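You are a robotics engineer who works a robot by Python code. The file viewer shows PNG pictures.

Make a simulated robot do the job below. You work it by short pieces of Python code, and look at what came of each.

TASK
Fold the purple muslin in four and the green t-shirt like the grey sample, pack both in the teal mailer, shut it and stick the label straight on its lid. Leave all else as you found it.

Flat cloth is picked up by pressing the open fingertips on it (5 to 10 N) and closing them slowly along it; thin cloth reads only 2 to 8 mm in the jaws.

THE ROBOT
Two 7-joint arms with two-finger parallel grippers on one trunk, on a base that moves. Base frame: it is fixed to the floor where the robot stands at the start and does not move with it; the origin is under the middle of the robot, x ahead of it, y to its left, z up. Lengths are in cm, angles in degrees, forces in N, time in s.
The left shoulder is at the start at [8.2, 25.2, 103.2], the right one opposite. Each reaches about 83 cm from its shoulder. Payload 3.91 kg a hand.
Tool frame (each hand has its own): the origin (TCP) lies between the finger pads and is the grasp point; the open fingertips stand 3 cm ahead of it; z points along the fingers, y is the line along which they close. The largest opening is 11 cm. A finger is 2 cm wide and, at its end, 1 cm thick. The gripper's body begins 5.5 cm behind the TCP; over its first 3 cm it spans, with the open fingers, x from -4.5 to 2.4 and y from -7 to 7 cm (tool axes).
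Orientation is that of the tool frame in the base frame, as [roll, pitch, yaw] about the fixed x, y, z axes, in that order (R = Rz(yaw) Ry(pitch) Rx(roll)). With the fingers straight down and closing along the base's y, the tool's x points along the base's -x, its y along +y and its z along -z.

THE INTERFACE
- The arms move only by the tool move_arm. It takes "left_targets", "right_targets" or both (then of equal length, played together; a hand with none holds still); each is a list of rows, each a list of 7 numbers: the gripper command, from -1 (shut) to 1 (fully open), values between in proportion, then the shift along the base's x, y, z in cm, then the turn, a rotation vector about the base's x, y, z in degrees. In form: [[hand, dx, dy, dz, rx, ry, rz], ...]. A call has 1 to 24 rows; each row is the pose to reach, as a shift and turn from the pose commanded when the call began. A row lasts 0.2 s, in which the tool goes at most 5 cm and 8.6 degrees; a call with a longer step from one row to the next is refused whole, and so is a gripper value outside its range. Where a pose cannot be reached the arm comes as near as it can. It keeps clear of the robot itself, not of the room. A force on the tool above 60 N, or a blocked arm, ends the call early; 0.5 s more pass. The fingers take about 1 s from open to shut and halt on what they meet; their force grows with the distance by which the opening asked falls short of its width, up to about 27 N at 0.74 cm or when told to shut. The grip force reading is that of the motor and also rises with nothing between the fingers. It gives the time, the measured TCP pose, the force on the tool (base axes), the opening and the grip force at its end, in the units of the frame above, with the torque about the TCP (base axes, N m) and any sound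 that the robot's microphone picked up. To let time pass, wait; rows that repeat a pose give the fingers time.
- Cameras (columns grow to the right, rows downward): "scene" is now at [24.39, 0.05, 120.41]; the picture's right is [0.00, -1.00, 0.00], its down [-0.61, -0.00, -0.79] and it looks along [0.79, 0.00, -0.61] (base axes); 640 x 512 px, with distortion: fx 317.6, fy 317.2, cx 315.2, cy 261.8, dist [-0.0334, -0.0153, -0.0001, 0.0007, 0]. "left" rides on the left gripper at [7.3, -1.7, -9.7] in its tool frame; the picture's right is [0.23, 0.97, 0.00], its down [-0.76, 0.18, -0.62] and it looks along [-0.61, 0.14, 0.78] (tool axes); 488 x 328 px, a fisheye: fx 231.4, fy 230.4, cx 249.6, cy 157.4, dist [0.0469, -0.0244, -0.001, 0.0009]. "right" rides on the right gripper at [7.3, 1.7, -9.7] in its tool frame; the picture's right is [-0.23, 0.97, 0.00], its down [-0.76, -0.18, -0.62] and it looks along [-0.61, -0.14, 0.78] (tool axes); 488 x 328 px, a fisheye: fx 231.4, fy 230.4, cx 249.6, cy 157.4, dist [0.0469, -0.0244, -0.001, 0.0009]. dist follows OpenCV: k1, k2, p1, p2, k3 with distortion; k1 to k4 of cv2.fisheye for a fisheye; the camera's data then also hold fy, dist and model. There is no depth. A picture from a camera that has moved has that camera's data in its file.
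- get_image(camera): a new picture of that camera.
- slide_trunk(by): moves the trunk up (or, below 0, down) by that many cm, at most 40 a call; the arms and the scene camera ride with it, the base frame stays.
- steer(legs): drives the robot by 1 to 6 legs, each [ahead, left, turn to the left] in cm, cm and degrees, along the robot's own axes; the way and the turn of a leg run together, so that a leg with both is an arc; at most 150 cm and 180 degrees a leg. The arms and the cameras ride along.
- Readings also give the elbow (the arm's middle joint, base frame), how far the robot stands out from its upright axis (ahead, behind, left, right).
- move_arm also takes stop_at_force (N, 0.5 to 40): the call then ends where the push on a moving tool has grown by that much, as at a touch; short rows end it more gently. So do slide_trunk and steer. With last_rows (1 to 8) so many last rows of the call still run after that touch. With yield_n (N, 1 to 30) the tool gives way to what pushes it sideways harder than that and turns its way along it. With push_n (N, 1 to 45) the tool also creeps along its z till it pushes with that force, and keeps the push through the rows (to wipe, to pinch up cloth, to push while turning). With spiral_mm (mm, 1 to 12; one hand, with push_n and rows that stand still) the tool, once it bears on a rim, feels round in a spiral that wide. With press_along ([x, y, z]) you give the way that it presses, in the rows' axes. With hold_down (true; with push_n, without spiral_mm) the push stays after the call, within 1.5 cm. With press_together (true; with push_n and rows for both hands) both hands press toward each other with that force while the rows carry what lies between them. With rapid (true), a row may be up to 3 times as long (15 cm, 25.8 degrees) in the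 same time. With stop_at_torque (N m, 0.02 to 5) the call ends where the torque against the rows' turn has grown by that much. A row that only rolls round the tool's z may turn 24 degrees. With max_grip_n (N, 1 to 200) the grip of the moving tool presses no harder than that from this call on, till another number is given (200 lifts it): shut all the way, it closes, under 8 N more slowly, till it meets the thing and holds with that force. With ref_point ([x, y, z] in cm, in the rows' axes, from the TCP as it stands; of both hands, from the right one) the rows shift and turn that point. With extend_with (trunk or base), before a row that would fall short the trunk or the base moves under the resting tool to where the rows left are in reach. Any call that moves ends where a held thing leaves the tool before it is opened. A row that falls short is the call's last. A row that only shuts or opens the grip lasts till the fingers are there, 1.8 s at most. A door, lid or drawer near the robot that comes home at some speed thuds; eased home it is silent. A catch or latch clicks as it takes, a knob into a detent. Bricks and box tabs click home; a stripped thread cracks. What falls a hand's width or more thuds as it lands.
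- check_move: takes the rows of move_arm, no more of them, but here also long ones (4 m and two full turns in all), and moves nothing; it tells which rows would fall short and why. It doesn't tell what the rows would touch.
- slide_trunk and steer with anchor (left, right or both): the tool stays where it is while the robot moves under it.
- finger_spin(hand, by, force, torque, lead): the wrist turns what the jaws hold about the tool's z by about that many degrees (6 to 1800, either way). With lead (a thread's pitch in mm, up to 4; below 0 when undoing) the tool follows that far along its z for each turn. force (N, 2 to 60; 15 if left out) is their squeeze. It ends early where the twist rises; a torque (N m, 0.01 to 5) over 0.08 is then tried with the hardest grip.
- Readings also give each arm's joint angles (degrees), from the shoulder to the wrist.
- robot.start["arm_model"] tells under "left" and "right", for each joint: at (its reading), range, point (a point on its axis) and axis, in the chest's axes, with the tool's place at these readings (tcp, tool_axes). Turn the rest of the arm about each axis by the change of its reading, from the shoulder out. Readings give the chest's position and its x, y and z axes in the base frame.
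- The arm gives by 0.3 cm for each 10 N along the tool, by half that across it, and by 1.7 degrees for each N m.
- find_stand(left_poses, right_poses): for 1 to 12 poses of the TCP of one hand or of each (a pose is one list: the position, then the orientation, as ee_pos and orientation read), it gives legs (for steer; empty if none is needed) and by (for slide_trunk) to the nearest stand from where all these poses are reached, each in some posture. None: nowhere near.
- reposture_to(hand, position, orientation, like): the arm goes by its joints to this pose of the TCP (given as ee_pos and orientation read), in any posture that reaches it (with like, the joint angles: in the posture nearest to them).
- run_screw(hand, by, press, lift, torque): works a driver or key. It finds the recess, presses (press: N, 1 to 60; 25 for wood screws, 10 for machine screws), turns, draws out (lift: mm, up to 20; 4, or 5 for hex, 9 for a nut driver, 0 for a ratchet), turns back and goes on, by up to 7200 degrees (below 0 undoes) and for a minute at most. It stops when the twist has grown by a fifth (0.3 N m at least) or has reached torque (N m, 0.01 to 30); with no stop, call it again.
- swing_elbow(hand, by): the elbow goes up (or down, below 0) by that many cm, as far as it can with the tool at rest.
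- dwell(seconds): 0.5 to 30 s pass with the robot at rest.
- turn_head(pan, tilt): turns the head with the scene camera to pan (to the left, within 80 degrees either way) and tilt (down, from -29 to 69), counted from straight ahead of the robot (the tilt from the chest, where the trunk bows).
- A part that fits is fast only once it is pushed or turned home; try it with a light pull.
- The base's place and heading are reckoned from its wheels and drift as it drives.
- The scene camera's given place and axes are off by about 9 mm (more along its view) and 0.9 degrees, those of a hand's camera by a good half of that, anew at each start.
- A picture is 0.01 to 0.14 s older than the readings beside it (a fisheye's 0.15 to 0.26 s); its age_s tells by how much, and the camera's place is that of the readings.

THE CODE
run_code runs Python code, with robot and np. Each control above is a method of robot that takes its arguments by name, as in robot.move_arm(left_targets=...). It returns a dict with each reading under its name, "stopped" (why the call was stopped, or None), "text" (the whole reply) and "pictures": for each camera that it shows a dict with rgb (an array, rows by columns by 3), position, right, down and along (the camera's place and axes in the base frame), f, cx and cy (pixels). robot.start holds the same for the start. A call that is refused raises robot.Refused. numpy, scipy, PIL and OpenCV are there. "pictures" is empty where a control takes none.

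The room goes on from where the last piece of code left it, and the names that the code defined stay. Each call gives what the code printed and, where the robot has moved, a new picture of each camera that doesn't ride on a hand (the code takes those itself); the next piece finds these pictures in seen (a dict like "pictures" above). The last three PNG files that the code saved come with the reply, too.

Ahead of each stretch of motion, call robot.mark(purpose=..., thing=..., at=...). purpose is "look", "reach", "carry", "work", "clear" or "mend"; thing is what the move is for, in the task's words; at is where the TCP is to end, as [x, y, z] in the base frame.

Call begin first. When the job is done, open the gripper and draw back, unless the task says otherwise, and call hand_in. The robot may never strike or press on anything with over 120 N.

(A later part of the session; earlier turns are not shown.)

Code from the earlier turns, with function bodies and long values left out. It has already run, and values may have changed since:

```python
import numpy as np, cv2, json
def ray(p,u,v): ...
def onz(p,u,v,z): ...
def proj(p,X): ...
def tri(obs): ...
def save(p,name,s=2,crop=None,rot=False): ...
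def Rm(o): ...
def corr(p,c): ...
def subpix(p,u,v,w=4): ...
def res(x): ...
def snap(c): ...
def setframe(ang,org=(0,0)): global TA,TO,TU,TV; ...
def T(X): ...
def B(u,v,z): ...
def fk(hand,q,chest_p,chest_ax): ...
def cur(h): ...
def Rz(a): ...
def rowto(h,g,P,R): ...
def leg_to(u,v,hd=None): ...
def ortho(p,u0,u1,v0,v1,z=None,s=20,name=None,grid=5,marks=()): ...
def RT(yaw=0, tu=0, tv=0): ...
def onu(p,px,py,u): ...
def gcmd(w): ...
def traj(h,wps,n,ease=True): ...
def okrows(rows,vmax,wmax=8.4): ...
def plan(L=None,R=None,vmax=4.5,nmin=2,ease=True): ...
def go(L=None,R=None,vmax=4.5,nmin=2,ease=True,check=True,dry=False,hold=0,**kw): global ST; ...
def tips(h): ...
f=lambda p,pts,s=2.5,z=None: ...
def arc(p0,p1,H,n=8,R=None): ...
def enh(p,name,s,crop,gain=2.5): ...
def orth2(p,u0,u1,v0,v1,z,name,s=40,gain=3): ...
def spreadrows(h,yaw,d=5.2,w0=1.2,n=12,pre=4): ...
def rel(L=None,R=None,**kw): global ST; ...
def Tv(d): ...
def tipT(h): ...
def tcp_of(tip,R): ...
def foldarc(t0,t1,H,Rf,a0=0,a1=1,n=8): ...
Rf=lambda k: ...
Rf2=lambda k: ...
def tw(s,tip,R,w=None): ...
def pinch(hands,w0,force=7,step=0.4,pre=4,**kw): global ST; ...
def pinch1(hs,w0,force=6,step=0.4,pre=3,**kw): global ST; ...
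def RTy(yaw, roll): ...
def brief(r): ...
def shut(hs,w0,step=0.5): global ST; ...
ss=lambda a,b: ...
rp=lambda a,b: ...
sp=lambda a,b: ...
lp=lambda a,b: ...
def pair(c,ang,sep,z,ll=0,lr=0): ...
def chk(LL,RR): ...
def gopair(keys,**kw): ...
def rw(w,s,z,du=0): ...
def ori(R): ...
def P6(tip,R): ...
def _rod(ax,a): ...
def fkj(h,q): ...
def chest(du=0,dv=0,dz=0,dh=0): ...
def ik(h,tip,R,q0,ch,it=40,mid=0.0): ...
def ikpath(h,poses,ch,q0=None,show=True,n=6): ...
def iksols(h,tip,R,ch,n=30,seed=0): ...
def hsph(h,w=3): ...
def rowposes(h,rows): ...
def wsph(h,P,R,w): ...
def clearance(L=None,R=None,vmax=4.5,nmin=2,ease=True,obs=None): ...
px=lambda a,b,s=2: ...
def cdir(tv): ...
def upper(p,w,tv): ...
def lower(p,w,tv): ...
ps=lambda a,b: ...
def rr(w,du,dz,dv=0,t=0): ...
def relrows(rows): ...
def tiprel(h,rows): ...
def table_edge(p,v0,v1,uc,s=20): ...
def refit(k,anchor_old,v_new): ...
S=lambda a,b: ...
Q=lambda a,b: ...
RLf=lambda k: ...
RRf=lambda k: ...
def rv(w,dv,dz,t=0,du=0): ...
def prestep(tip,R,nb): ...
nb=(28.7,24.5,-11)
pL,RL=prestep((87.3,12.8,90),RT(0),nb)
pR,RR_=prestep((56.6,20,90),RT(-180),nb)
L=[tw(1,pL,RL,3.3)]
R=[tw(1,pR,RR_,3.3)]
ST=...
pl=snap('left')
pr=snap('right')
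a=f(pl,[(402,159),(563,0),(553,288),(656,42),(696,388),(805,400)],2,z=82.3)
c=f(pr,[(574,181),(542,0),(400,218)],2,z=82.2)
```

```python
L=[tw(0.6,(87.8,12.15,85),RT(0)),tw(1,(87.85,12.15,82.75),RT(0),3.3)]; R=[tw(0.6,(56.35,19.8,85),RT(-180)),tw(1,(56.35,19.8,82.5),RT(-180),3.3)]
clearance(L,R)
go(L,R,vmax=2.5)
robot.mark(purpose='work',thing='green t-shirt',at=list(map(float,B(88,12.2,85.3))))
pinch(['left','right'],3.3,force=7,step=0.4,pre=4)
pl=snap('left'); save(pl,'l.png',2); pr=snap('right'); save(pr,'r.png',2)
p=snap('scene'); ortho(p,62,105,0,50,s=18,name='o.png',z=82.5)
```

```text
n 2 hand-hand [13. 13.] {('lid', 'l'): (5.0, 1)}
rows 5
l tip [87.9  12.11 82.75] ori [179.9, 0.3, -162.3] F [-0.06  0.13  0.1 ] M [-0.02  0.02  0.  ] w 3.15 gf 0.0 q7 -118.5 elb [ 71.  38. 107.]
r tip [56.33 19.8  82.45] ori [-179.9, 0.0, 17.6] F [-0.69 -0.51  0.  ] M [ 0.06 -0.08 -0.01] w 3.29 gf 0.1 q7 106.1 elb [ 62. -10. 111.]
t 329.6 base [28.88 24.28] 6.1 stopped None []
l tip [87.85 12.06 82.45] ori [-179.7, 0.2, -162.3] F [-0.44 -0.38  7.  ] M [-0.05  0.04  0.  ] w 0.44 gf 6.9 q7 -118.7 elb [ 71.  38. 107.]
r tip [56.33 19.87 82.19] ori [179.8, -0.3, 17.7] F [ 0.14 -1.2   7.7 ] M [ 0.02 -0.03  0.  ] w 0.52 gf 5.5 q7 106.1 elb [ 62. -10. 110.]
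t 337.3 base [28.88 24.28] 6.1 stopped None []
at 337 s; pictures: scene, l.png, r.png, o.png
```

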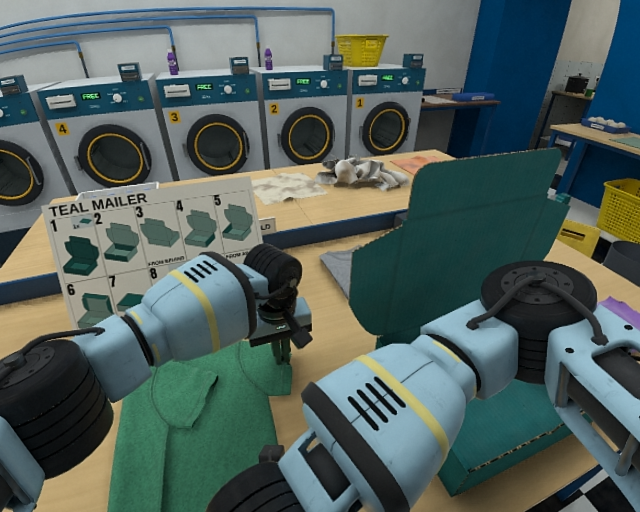

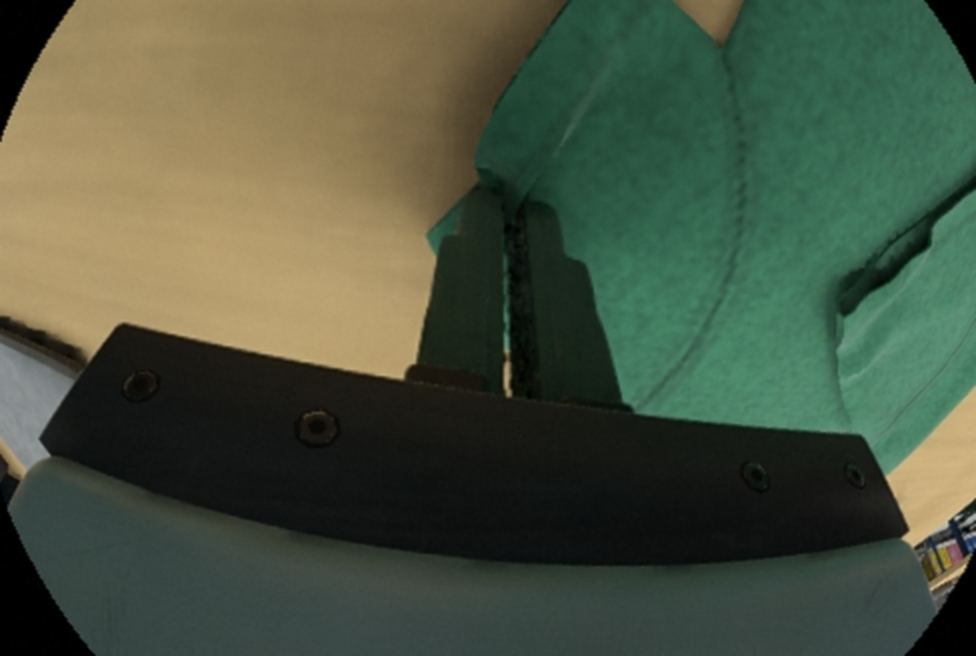

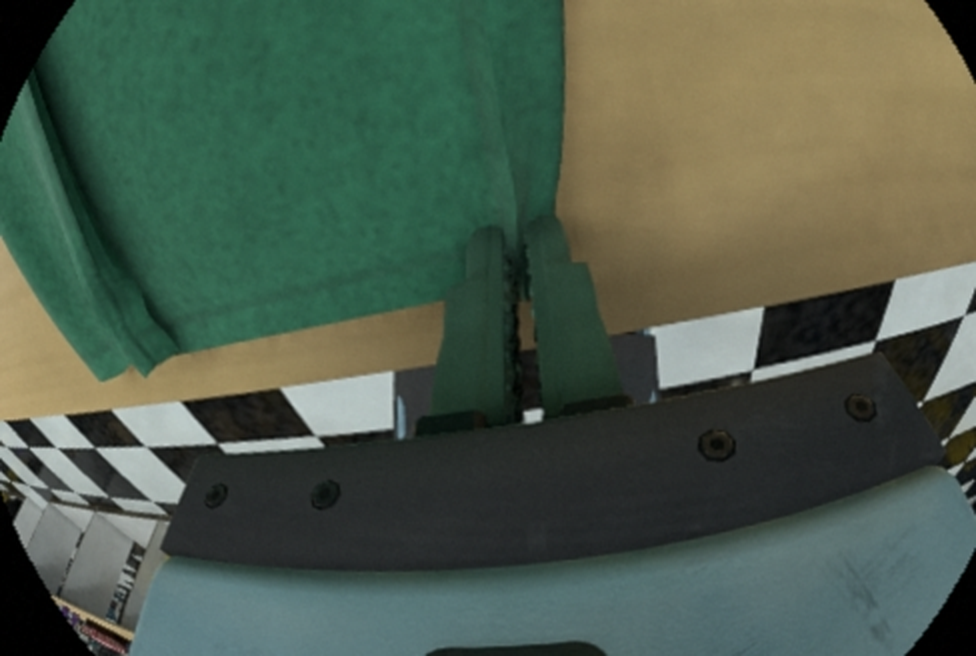

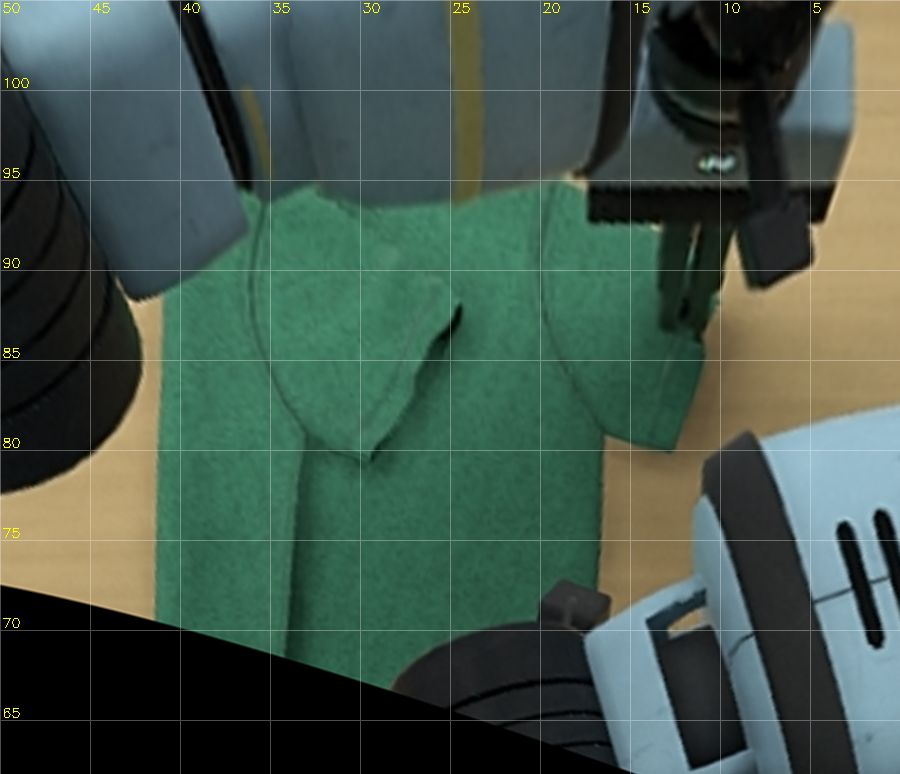

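```python
L0=tipT('left');R0=tipT('right')
L1=np.array([87.9,34.6,84.4]);R1=np.array([56.4,26.0,83.5])
RLf=lambda k: RT(0,-20*k); RRf=lambda k: RT(-180,-10*k)
L=foldarc(L0,L1,10.8,RLf,0,1,n=10); R=foldarc(R0,R1,4.9,RRf,0,1,n=10)
clearance(L,R)
robot.mark(purpose='work',thing='green t-shirt',at=list(map(float,B(*tcp_of(L1,RLf(1))))))
go(L,R,vmax=2.6,nmin=16)
pl=snap('left'); save(pl,'l.png',2); pr=snap('right'); save(pr,'r.png',2)
p=snap('scene'); ortho(p,62,105,0,50,s=18,name='o.png',z=82.8)
```

```text
n 13 hand-hand [13. 13. 13. 12. 12. 12. 13. 13. 14. 14. 14. 14. 14.] {('lid', 'l'): (5.3, 0)}
rows 22
l tip [87.89 34.7  84.12] ori [-160.5, -0.3, -162.0] F [-0.16 -0.16  0.5 ] M [0.04 0.01 0.  ] w 0.41 gf 5.6 q7 -128.6 elb [ 67.  65. 105.]
r tip [56.4  25.92 83.29] ori [170.0, 0.3, 17.9] F [-0.95 -0.01  0.5 ] M [ 0.02 -0.13  0.03] w 0.52 gf 4.8 q7 107.4 elb [ 63.   0. 111.]
t 342.2 base [28.88 24.28] 6.1 stopped None []
at 342 s; pictures: scene, l.png, r.png, o.png
```

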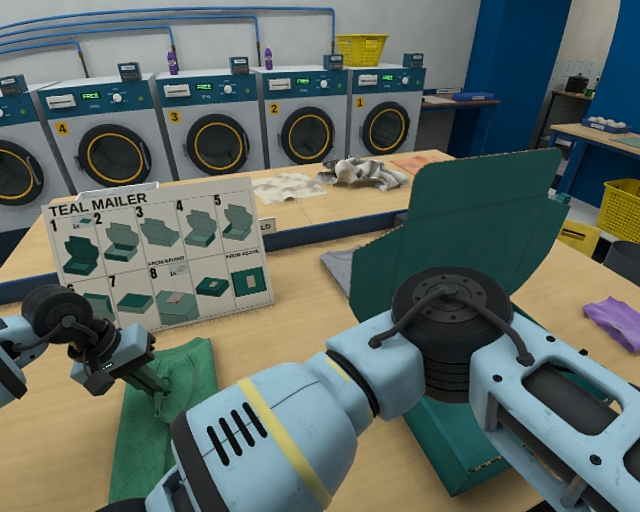

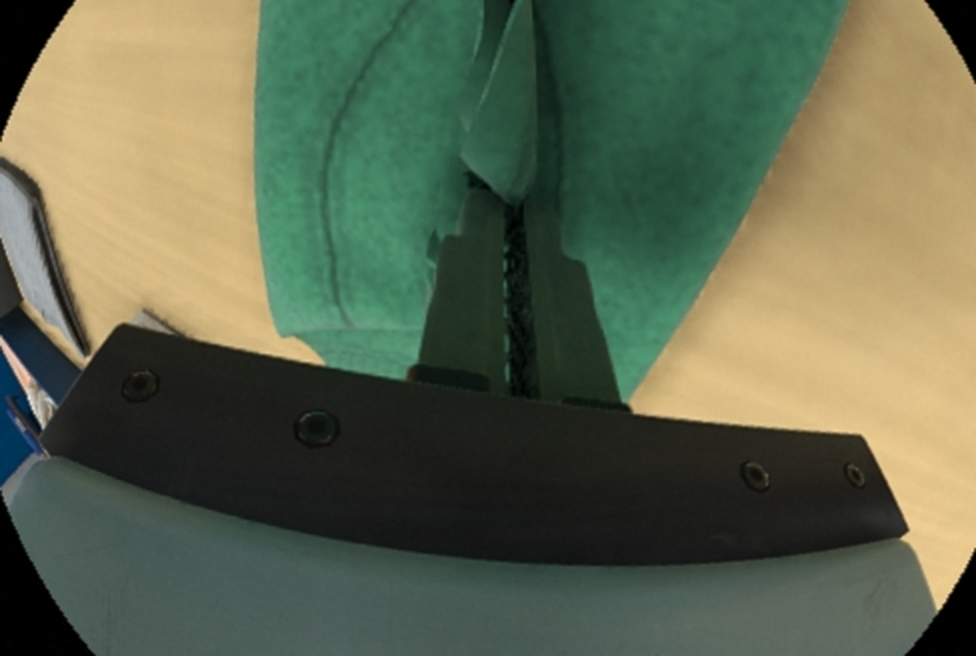

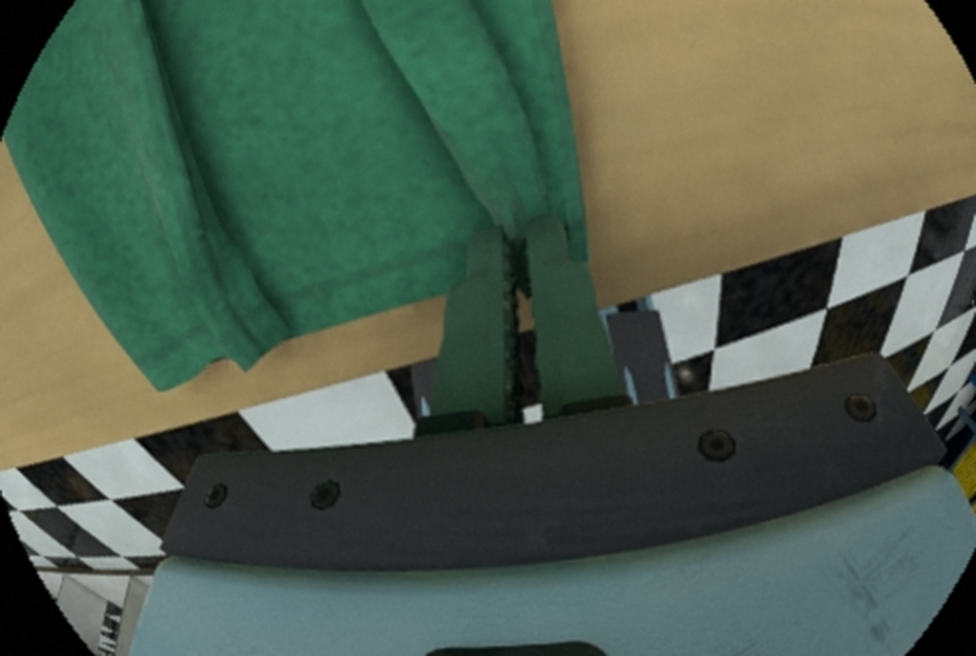

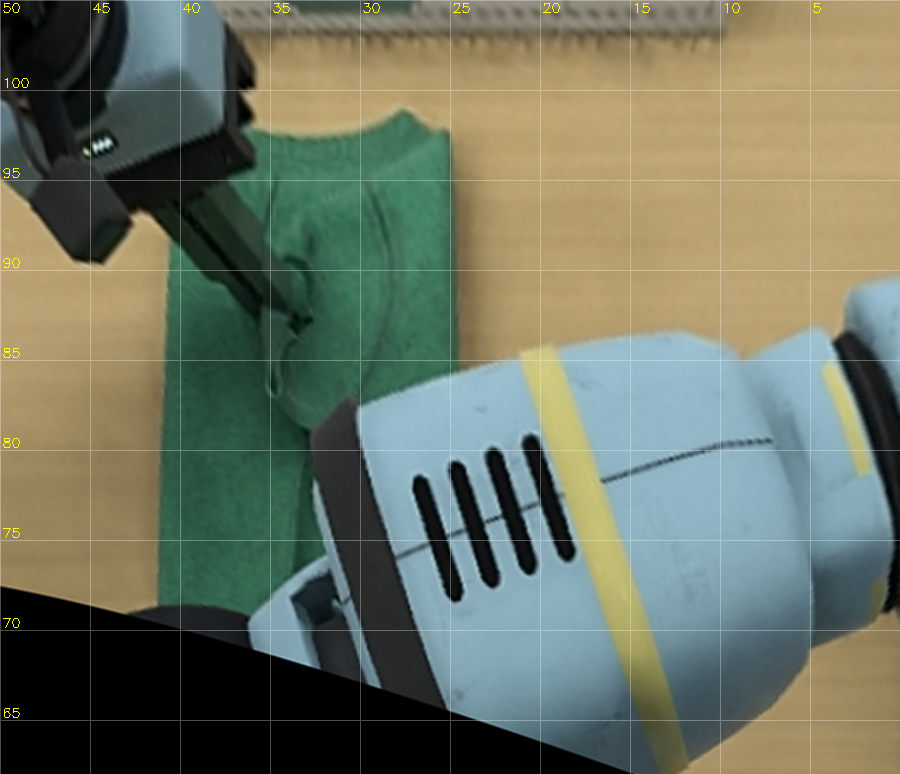

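```python
Lr=[rv(1.6,0.4,0.2,5),rv(1.6,1.3,0.1,9),rv(1.6,2.4,0.0,12),rv(1.6,3.5,0.0,14),rv(1.6,4.6,0.0,15),rv(1.6,5.6,0.2,16),rv(1.6,6.6,0.9,17),rv(1.8,7.2,2.8,18),rv(2.2,7.5,5.5,19,0.5),rv(2.6,7.5,8,20,1)]
Rr=[rv(0,0.5,0.0,1),rv(1.6,0.9,0.1,3),rv(1.6,1.9,0.05,5),rv(1.6,3.1,0.0,7),rv(1.6,4.3,0.0,8),rv(1.6,5.5,0.0,9),rv(1.6,6.7,0.3,10),rv(1.8,7.6,1.6,10),rv(2.2,7.6,4.5,10),rv(2.6,6.5,8,10)]
Lr=tiprel('left',Lr);Rr=tiprel('right',Rr)
t=robot.check_move(left_targets=relrows(Lr),right_targets=relrows(Rr))['text']; print(t)
if 'every' in t:
    robot.mark(purpose='work',thing='green t-shirt',at=list(map(float,B(89,42,95))))
    rel(L=Lr,R=Rr)
pl=snap('left'); save(pl,'l.png',2); pr=snap('right'); save(pr,'r.png',2)
```

```text
every row is in reach
l tip [88.93 42.23 92.05] ori [179.9, -0.1, -161.9] F [ 0.03  0.41 -0.1 ] M [-0.05  0.01  0.  ] w 2.59 gf 0.0 q7 -126.5 elb [ 68.  65. 110.]
r tip [56.45 32.43 91.27] ori [-179.7, 0.2, 17.9] F [-0.82 -0.26 -0.3 ] M [ 0.03 -0.1  -0.01] w 2.63 gf 0.0 q7 107.6 elb [ 63.   2. 114.]
t 344.7 base [28.87 24.27] 6.1 stopped None []
at 345 s; pictures: scene, l.png, r.png
```

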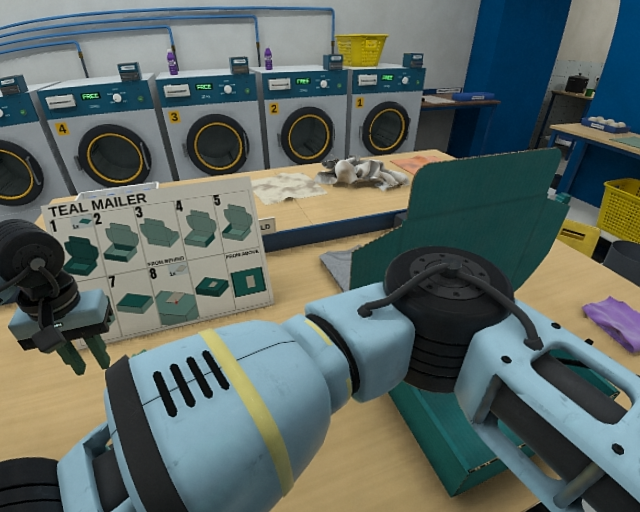

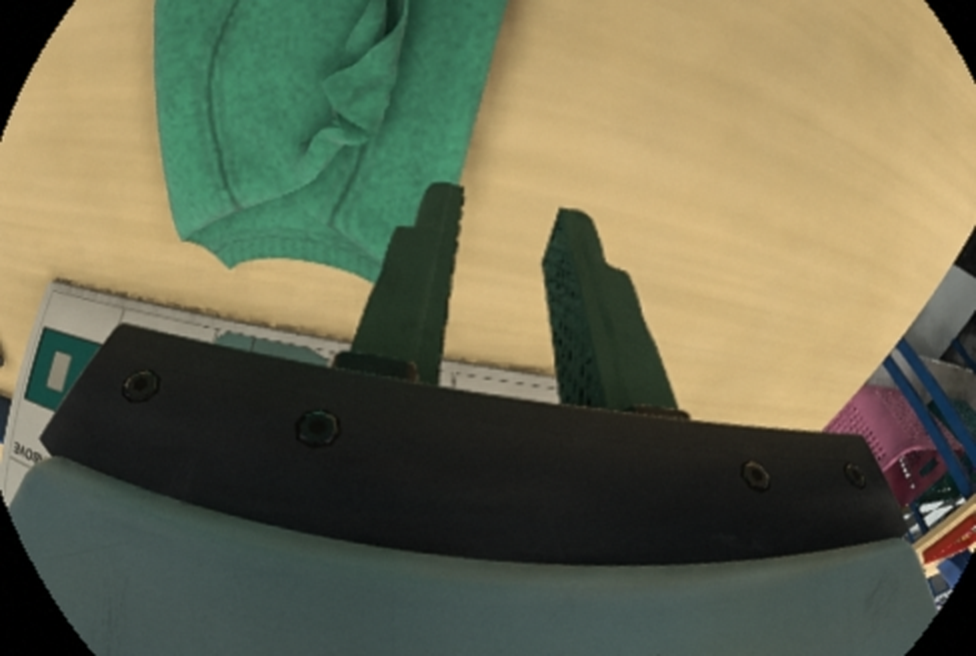

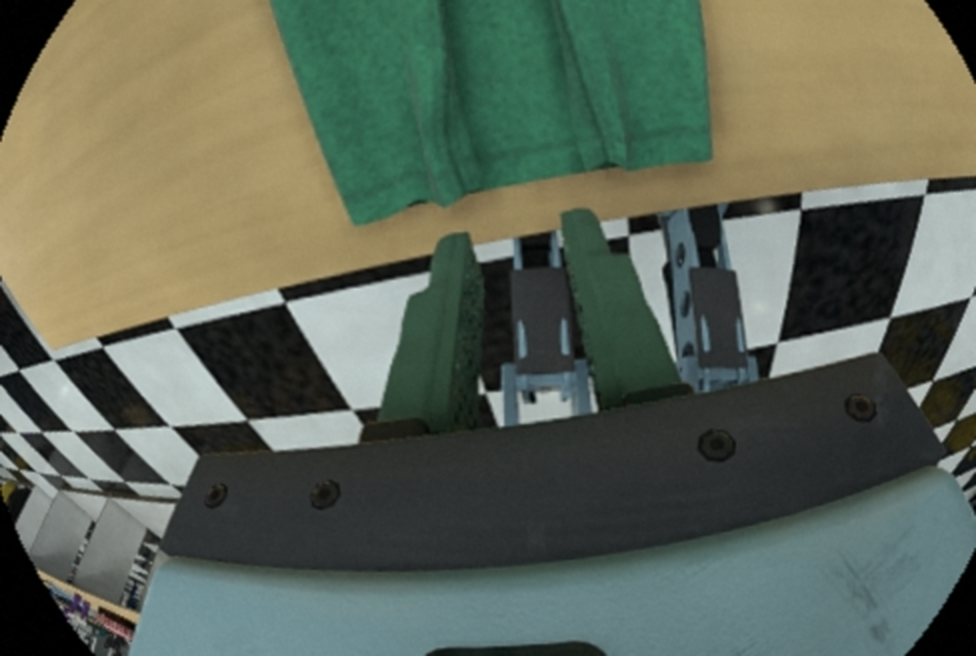

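```python
orth2(pl,78,102,20,46,83.2,'o.png',s=36,gain=2.5); enh(pl,'l.png',8,(130,0,260,130),2.2); ortho(pr,50,70,18,46,s=30,name='o2.png',z=82.6)
```

```text
at 345 s; pictures: o.png, l.png, o2.png
```

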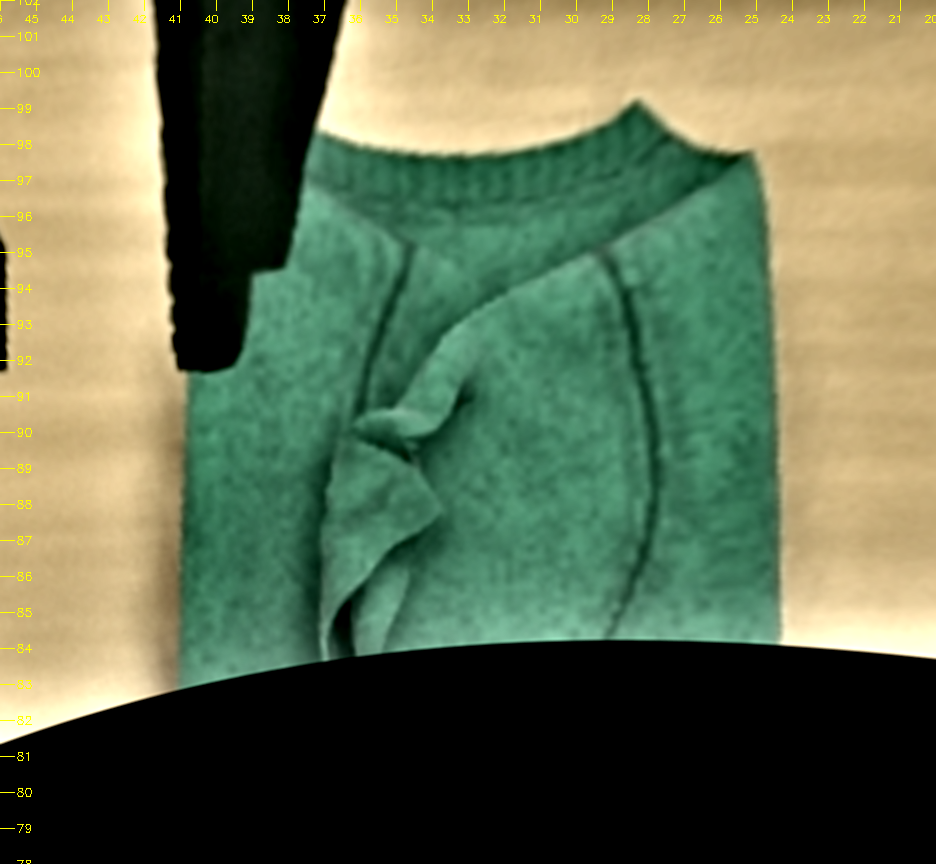

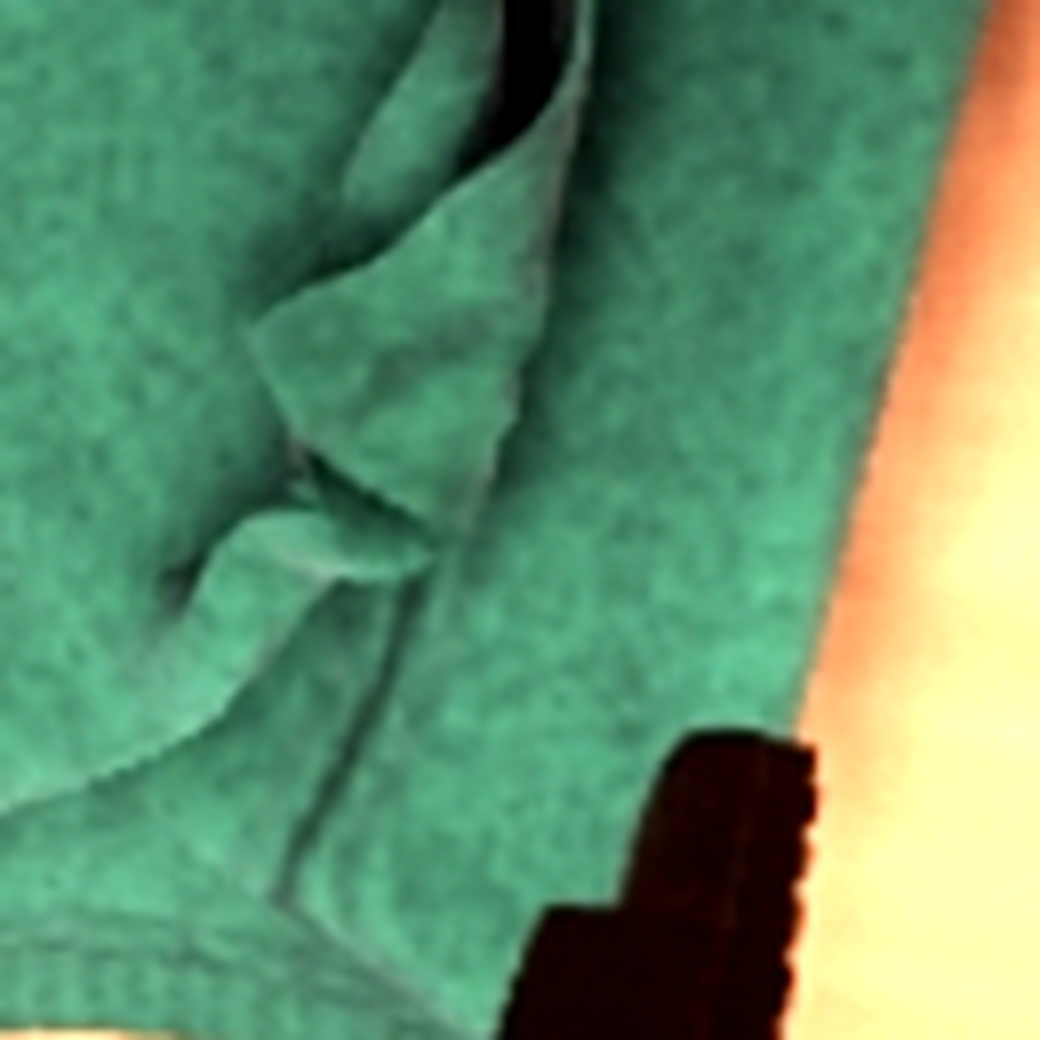

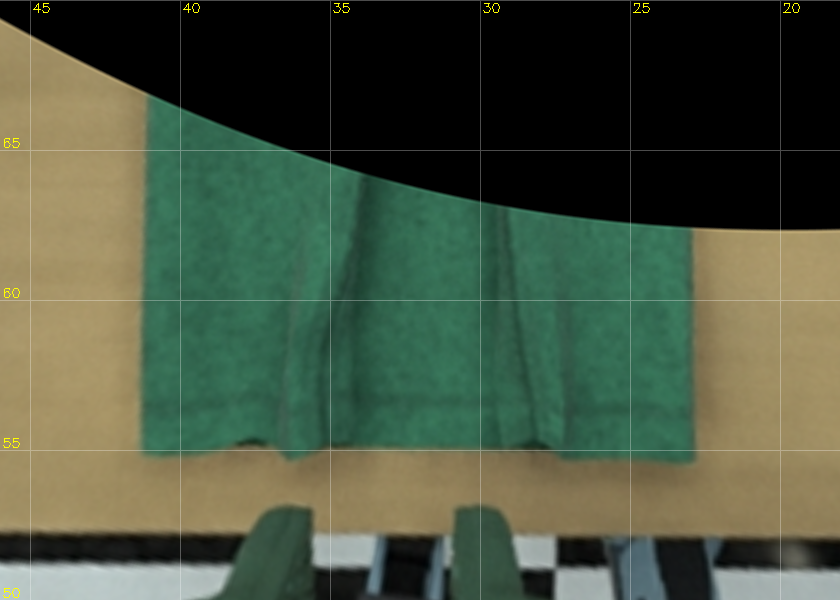

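```python
ln=14; w=5; c=np.array([0,np.cos(np.radians(ln)),np.sin(np.radians(ln))]); Rf=RT(0,ln)
tp=lambda v,z,u=87.7:np.array([u,v,z])+c*w/2
L=[tw(0.6,tp(32.4,86.5),Rf,w),tw(1,tp(32.3,83.15),Rf,w)]
clearance(L,None)
robot.mark(purpose='mend',thing='green t-shirt',at=list(map(float,B(*tcp_of(tp(41,84),Rf)))))
go(L,None,vmax=3.5)
pl=snap('left'); save(pl,'l.png',2.5)
```

```text
n 5 hand-hand [13. 11. 12. 12. 13.] {}
rows 6
l tip [87.7  34.69 83.77] ori [165.8, -0.1, -161.9] F [0.03 0.1  1.5 ] M [-0.07  0.03  0.  ] w 5.0 gf 0.0 q7 -116.7 elb [ 71.  55. 107.]
r tip [56.41 32.4  91.26] ori [-179.8, 0.2, 17.9] F [-0.53 -0.35 -0.2 ] M [ 0.04 -0.07 -0.01] w 2.63 gf 0.0 q7 107.6 elb [ 63.   2. 114.]
t 346.3 base [28.88 24.28] 6.1 stopped None []
at 346 s; pictures: scene, l.png
```

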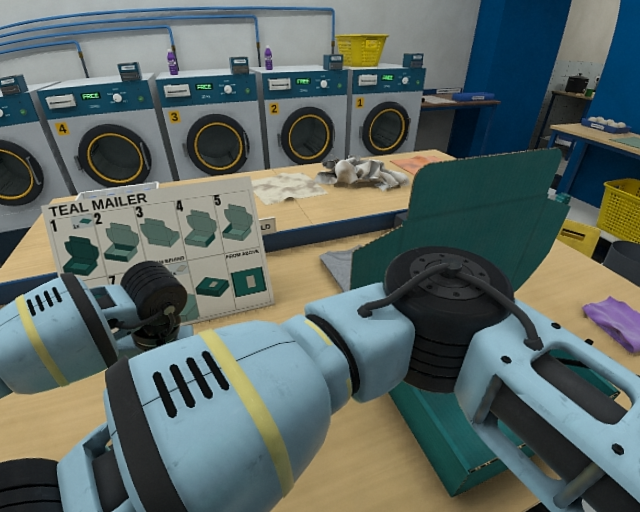

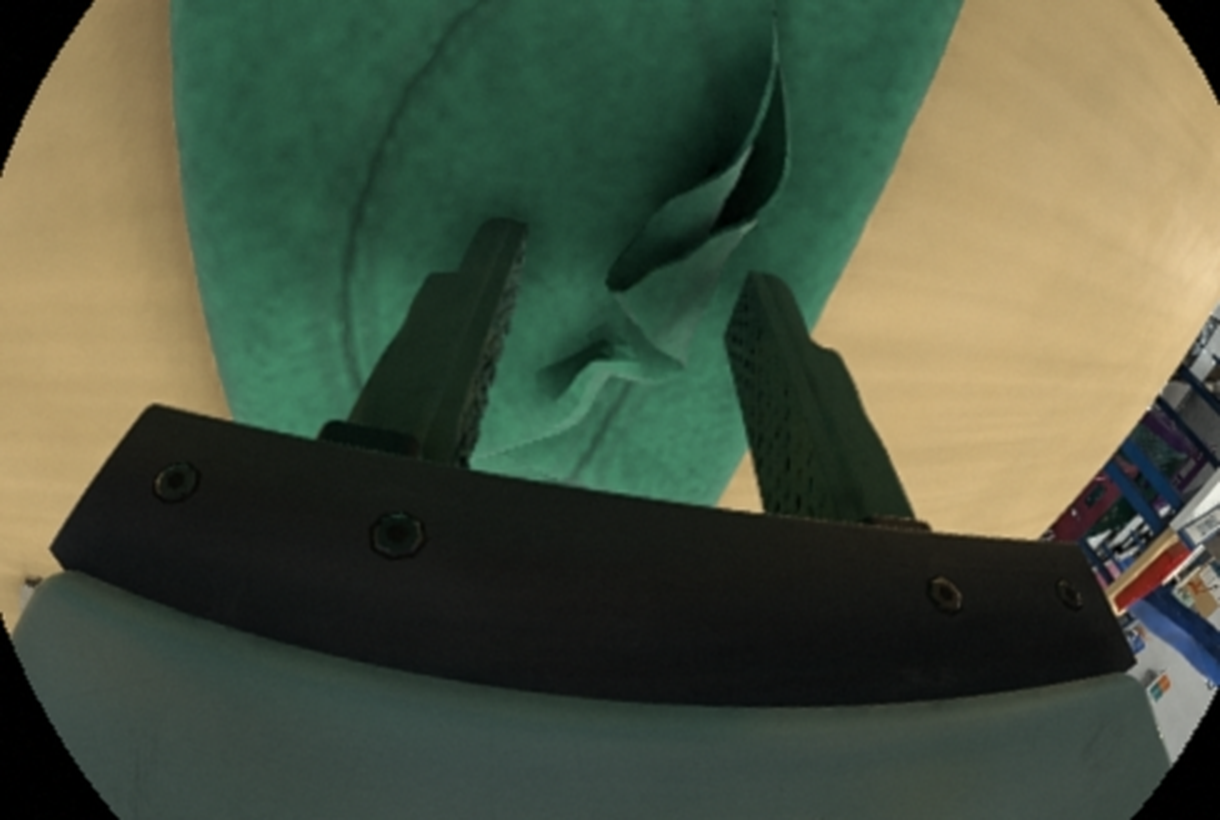

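```python
path=[(0.8,0.35),(1.8,0.45),(2.9,0.7),(4.0,0.9),(5.1,0.9),(6.2,0.7),(7.3,0.55),(8.4,0.5),(9.4,0.8),(10,2.5),(10,5),(9.5,7.5)]
rel(L=[(5,0,dv,dz) for dv,dz in path])
pl=snap('left'); save(pl,'l.png',2.5); orth2(pl,78,102,20,46,83.2,'o.png',s=36,gain=2.0)
```

```text
l tip [87.68 44.19 91.23] ori [165.9, -0.1, -162.0] F [ 0.32  0.   -0.3 ] M [-0.    0.03  0.01] w 5.0 gf 0.0 q7 -122.0 elb [ 69.  64. 112.]
r tip [56.43 32.41 91.26] ori [-179.8, 0.2, 17.9] F [-0.19 -0.25  0.1 ] M [ 0.03 -0.02  0.  ] w 2.63 gf 0.1 q7 107.6 elb [ 63.   2. 114.]
t 349.4 base [28.88 24.28] 6.1 stopped None []
at 349 s; pictures: scene, l.png, o.png
```

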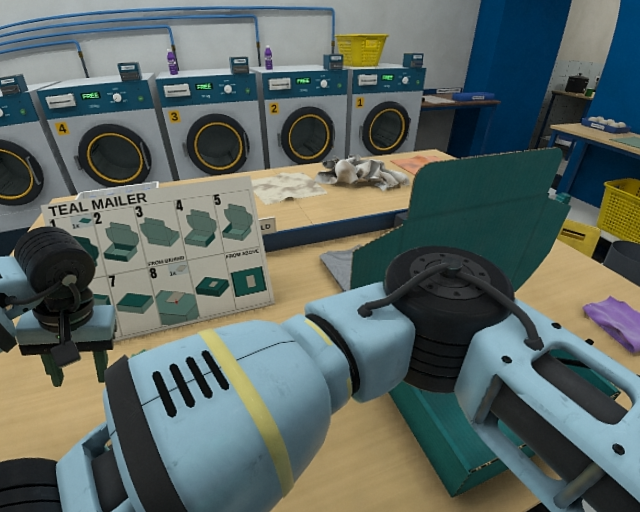

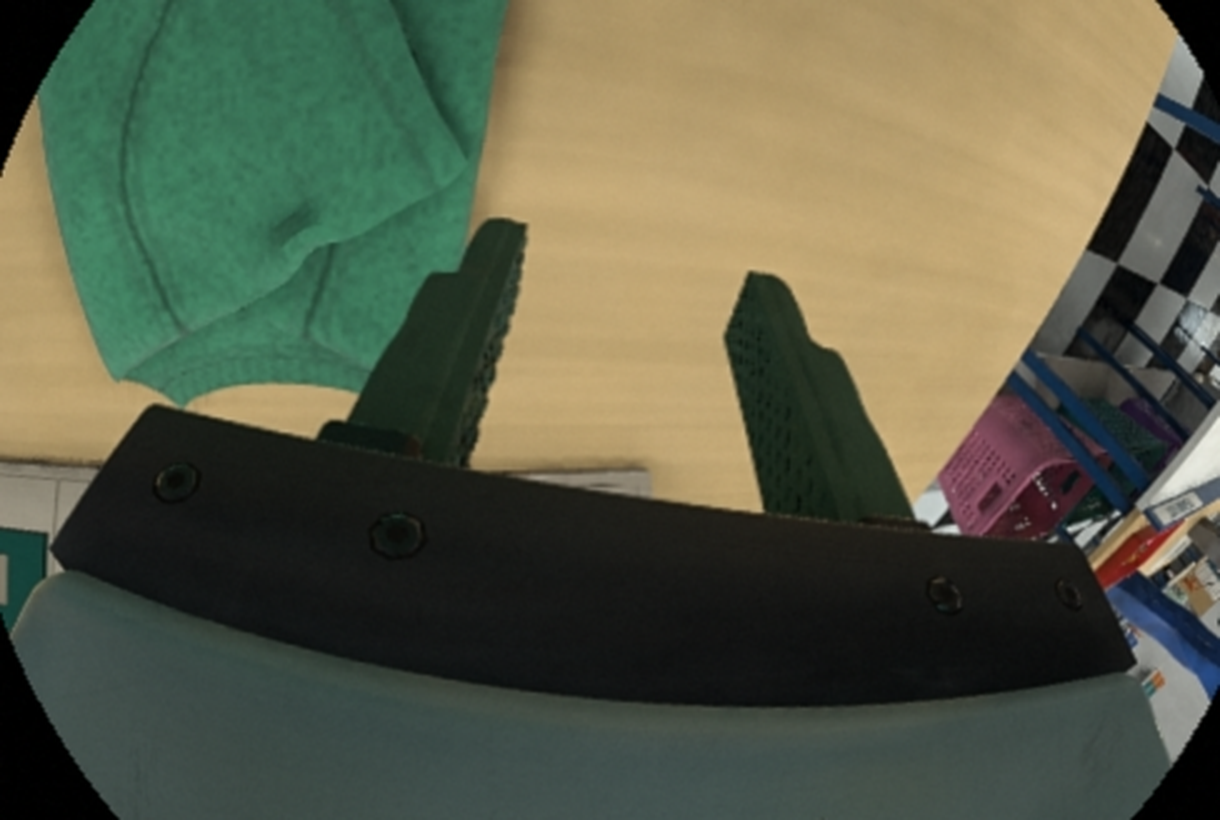

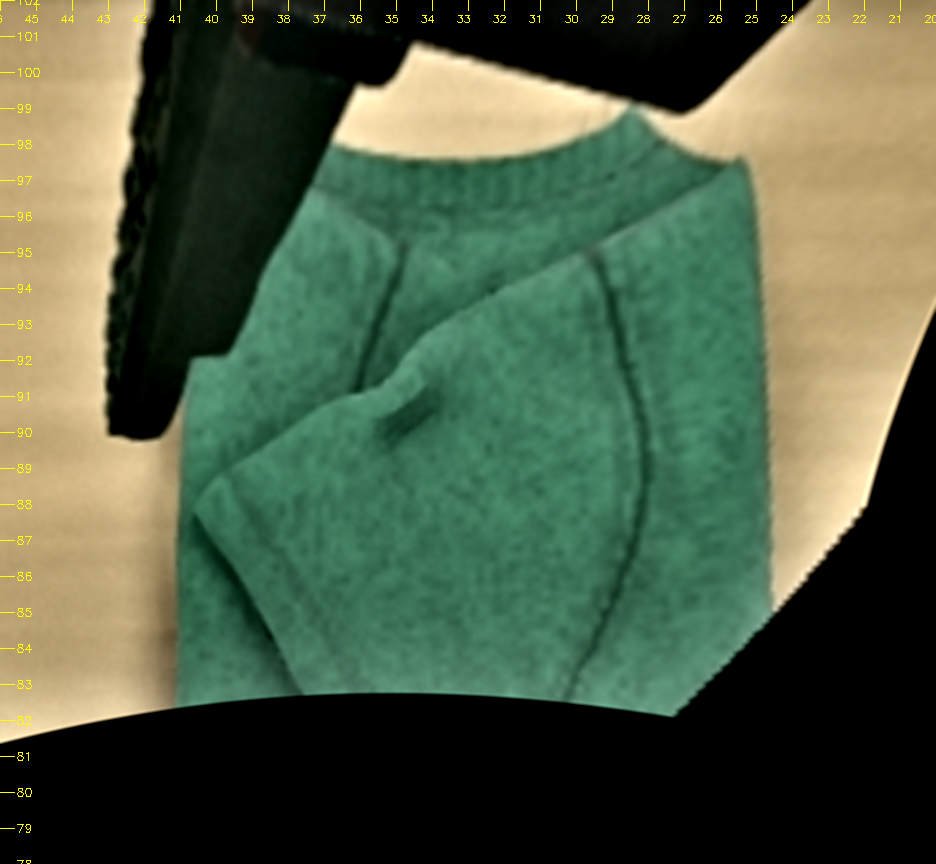

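```python
x,y,hd=ST['robot x, y, heading']; b=T([x,y,0])
for bu,bv,dz,pb in((25,33,0,8),(25,33,-5,8),(26,33,-3,7)):
    ch=chest(bu-b[0],bv-b[1],dz,TA-hd); print('stand',bu,bv,dz,pb)
    ql,_=ikpath('left',[((65,42,92),RT(50,-8)),((56,40,82.6),RT(90,-15,3)),((56-pb,40,84),RT(90,-15,3)),((62-pb,40,99),RT(90,-15,0)),((76-pb,40,103),RT(90,-15,0)),((96-pb,40,85),RT(90,-15,-5)),((99.5-pb,40,85.5),RT(90,-15,8))],ch)
    qr,_=ikpath('right',[((56,25,92),RT(-130,8)),((56,24.5,82.6),RT(-90,15,3)),((56-pb,24.5,84),RT(-90,15,3)),((62-pb,25,99),RT(-90,15,0)),((76-pb,25,103),RT(-90,15,0)),((96-pb,25,85),RT(-90,15,-5)),((99.5-pb,25,85.5),RT(-90,15,8))],ch)
```

```text
stand 25 33 0 8
  l [65 42 92] [100.  34. -75. 121. -97.  94. -45.] err 0.0 elb [ 59.  75. 108.]
  l [56. 40. 83.] [  82.   37.  -81.  137. -122.   86.    4.] err 0.0 elb [55. 76. 99.]
  l [48 40 84] [  69.   29.  -74.  142. -124.  103.    9.] err 3.1 elb [52. 72. 93.]
  l [54 40 99] [ 87.  23. -50. 141. -92. 113.  17.] err 0.0 elb [ 59.  70. 102.]
  l [ 68  40 103] [ 95.  23. -48. 113. -94. 113.  -8.] err 0.0 elb [ 61.  69. 106.]
  l [88 40 85] [  95.    7.  -58.   48. -110.   92.  -56.] err 0.0 elb [ 63.  60. 105.]
  l [92. 40. 86.] [  94.   10.  -59.   55. -116.   83.  -55.] err 0.0 elb [ 62.  62. 104.]
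  r [56 25 92] [115.  35. -92. 138. -94.  81.  53.] err 0.0 elb [ 60.  -9. 114.]
  r [56. 24. 83.] [ 105.   41. -105.  139. -118.   68.   11.] err 0.0 elb [ 58. -11. 109.]
  r [48. 24. 84.] [  88.   36.  -90.  142. -116.   85.   14.] err 4.0 elb [ 57.  -9. 102.]
  r [54 25 99] [ 96.  33. -57. 142. -87. 102.  15.] err 0.4 elb [ 59.  -8. 106.]
  r [ 68  25 103] [101.  30. -56. 115. -88. 105.  -9.] err 0.0 elb [ 61.  -7. 109.]
  r [88 25 85] [  97.   11.  -65.   50. -102.   89.  -55.] err 0.0 elb [ 63.   4. 106.]
  r [92. 25. 86.] [  96.   14.  -66.   57. -109.   79.  -54.] err 0.0 elb [ 63.   3. 105.]
stand 25 33 -5 8
  l [65 42 92] [105.  33. -71. 121. -90.  97. -44.] err 0.0 elb [ 60.  74. 106.]
  l [56. 40. 83.] [  90.   36.  -79.  140. -112.   88.    8.] err 0.0 elb [57. 76. 98.]
  l [48 40 84] [  74.   23.  -66.  142. -111.  111.   14.] err 4.2 elb [55. 69. 90.]
  l [54 40 99] [ 96.  22. -47. 139. -82. 113.  21.] err 0.0 elb [ 61.  69. 101.]
  l [ 68  40 103] [104.  23. -49. 110. -87. 113.  -6.] err 0.0 elb [ 62.  69. 105.]
  l [88 40 85] [ 100.    9.  -60.   51. -105.   95.  -52.] err 0.0 elb [ 63.  61. 102.]
  l [92. 40. 86.] [  99.   11.  -61.   57. -111.   86.  -52.] err 0.0 elb [ 63.  63. 102.]
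  r [56 25 92] [117.  35. -83. 138. -85.  87.  53.] err 0.0 elb [ 60.  -9. 111.]
  r [56. 24. 83.] [ 105.   42.  -94.  142. -109.   75.   10.] err 0.0 elb [ 57. -12. 105.]
  r [48. 24. 84.] [  84.   31.  -74.  142. -104.   99.   14.] err 5.2 elb [57. -6. 95.]
  r [54 25 99] [ 95.  25. -45. 140. -80. 113.  20.] err 0.0 elb [ 61.  -4. 101.]
  r [ 68  25 103] [103.  26. -48. 111. -86. 113.  -7.] err 0.0 elb [ 62.  -4. 105.]
  r [88 25 85] [  99.   11.  -59.   53. -105.   96.  -53.] err 0.0 elb [ 63.   4. 102.]
  r [92. 25. 86.] [  98.   14.  -60.   59. -111.   86.  -53.] err 0.0 elb [ 63.   3. 102.]
stand 26 33 -3 7
  l [65 42 92] [103.  34. -73. 123. -93.  96. -43.] err 0.0 elb [ 61.  75. 106.]
  l [56. 40. 83.] [  86.   37.  -80.  140. -117.   88.    8.] err 0.0 elb [57. 76. 98.]
  l [49 40 84] [  70.   24.  -68.  142. -117.  109.   11.] err 3.9 elb [55. 70. 90.]
  l [55 40 99] [ 92.  22. -48. 140. -86. 113.  20.] err 0.0 elb [ 62.  69. 101.]
  l [ 69  40 103] [100.  23. -48. 111. -90. 113.  -6.] err 0.0 elb [ 63.  69. 105.]
  l [89 40 85] [  98.    8.  -59.   50. -107.   94.  -54.] err 0.0 elb [ 64.  61. 103.]
  l [92. 40. 86.] [  97.   11.  -60.   56. -113.   85.  -53.] err 0.0 elb [ 64.  62. 103.]
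  r [56 25 92] [116.  35. -86. 140. -89.  85.  55.] err 0.0 elb [ 61.  -8. 112.]
  r [56. 24. 83.] [ 104.   42.  -98.  142. -114.   73.   12.] err 0.1 elb [ 58. -12. 106.]
  r [49. 24. 84.] [  83.   33.  -77.  142. -109.   96.   12.] err 4.8 elb [57. -7. 97.]
  r [55 25 99] [ 92.  26. -47. 142. -84. 112.  19.] err 0.0 elb [ 61.  -4. 102.]
  r [ 69  25 103] [100.  26. -48. 113. -88. 113.  -7.] err 0.0 elb [ 62.  -4. 105.]
  r [89 25 85] [  97.   11.  -58.   52. -107.   95.  -54.] err 0.0 elb [ 64.   4. 103.]
  r [92. 25. 86.] [  96.   13.  -59.   58. -113.   85.  -54.] err 0.0 elb [ 64.   3. 102.]
at 349 s; pictures: none, as the robot has not moved
```

```python
nb=(19.5,35.5,0)
RLg=RT(90,-16,3); RRg=RT(-90,16,3)
pL,RL=prestep((56,40.3,91),RLg,nb); pR,RR_=prestep((56,23.8,91),RRg,nb); print(pL,pR)
L=[tw(0.5,(79,36,93),Rz(-6)@RT(45,-3,0)),tw(1,pL,RL,3.8)];R=[tw(0.5,(58,15,93),Rz(-6)@RT(-140,10,0)),tw(1,pR,RR_,3.8)]
clearance(L,R)
robot.mark(purpose='reach',thing='green t-shirt',at=list(map(float,B(*tcp_of((56,40,82.7),RLg)))))
if go(L,R):
    ST=robot.steer(legs=[leg_to(nb[0],nb[1],TA+nb[2])]); brief(ST)
    ST=robot.turn_head(pan=0,tilt=42)
pl=snap('left'); save(pl,'l.png',2); pr=snap('right'); save(pr,'r.png',2)
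p=snap('scene'); ortho(p,48,104,10,56,s=16,name='o.png',z=82.8)
```

```text
[65.59 21.54 91.  ] [62.23  5.39 91.  ]
n 17 hand-hand [13. 13. 13. 13. 14. 13. 13. 13. 12. 11. 10.  9.  7.  6.  6.  5.  4.] {}
rows 17
l tip [65.54 21.6  91.02] ori [-176.8, -15.8, -84.9] F [ 0.13  0.06 -0.2 ] M [-0.01  0.03  0.  ] w 3.81 gf 0.0 q7 2.0 elb [ 70.  57. 105.]
r tip [62.23  5.37 91.  ] ori [176.8, -15.8, 97.0] F [-0.44 -0.7   0.2 ] M [ 0.09 -0.04 -0.01] w 3.81 gf 0.1 q7 -4.7 elb [ 48. -29. 113.]
t 353.3 base [28.87 24.27] 6.1 stopped None []
l tip [55.85 40.32 91.02] ori [-176.8, -15.8, -73.1] F [0.57 0.13 0.2 ] M [ 0.    0.07 -0.04] w 3.81 gf 0.1 q7 1.8 elb [ 53.  76. 105.]
r tip [55.87 23.8  91.04] ori [176.8, -15.7, 108.8] F [-0.05 -0.82 -0.1 ] M [ 0.11 -0.01  0.01] w 3.81 gf 0.1 q7 -4.5 elb [ 49. -13. 113.]
t 355.2 base [19.67 35.66] 17.8 stopped None []
at 356 s; pictures: scene, l.png, r.png, o.png
```

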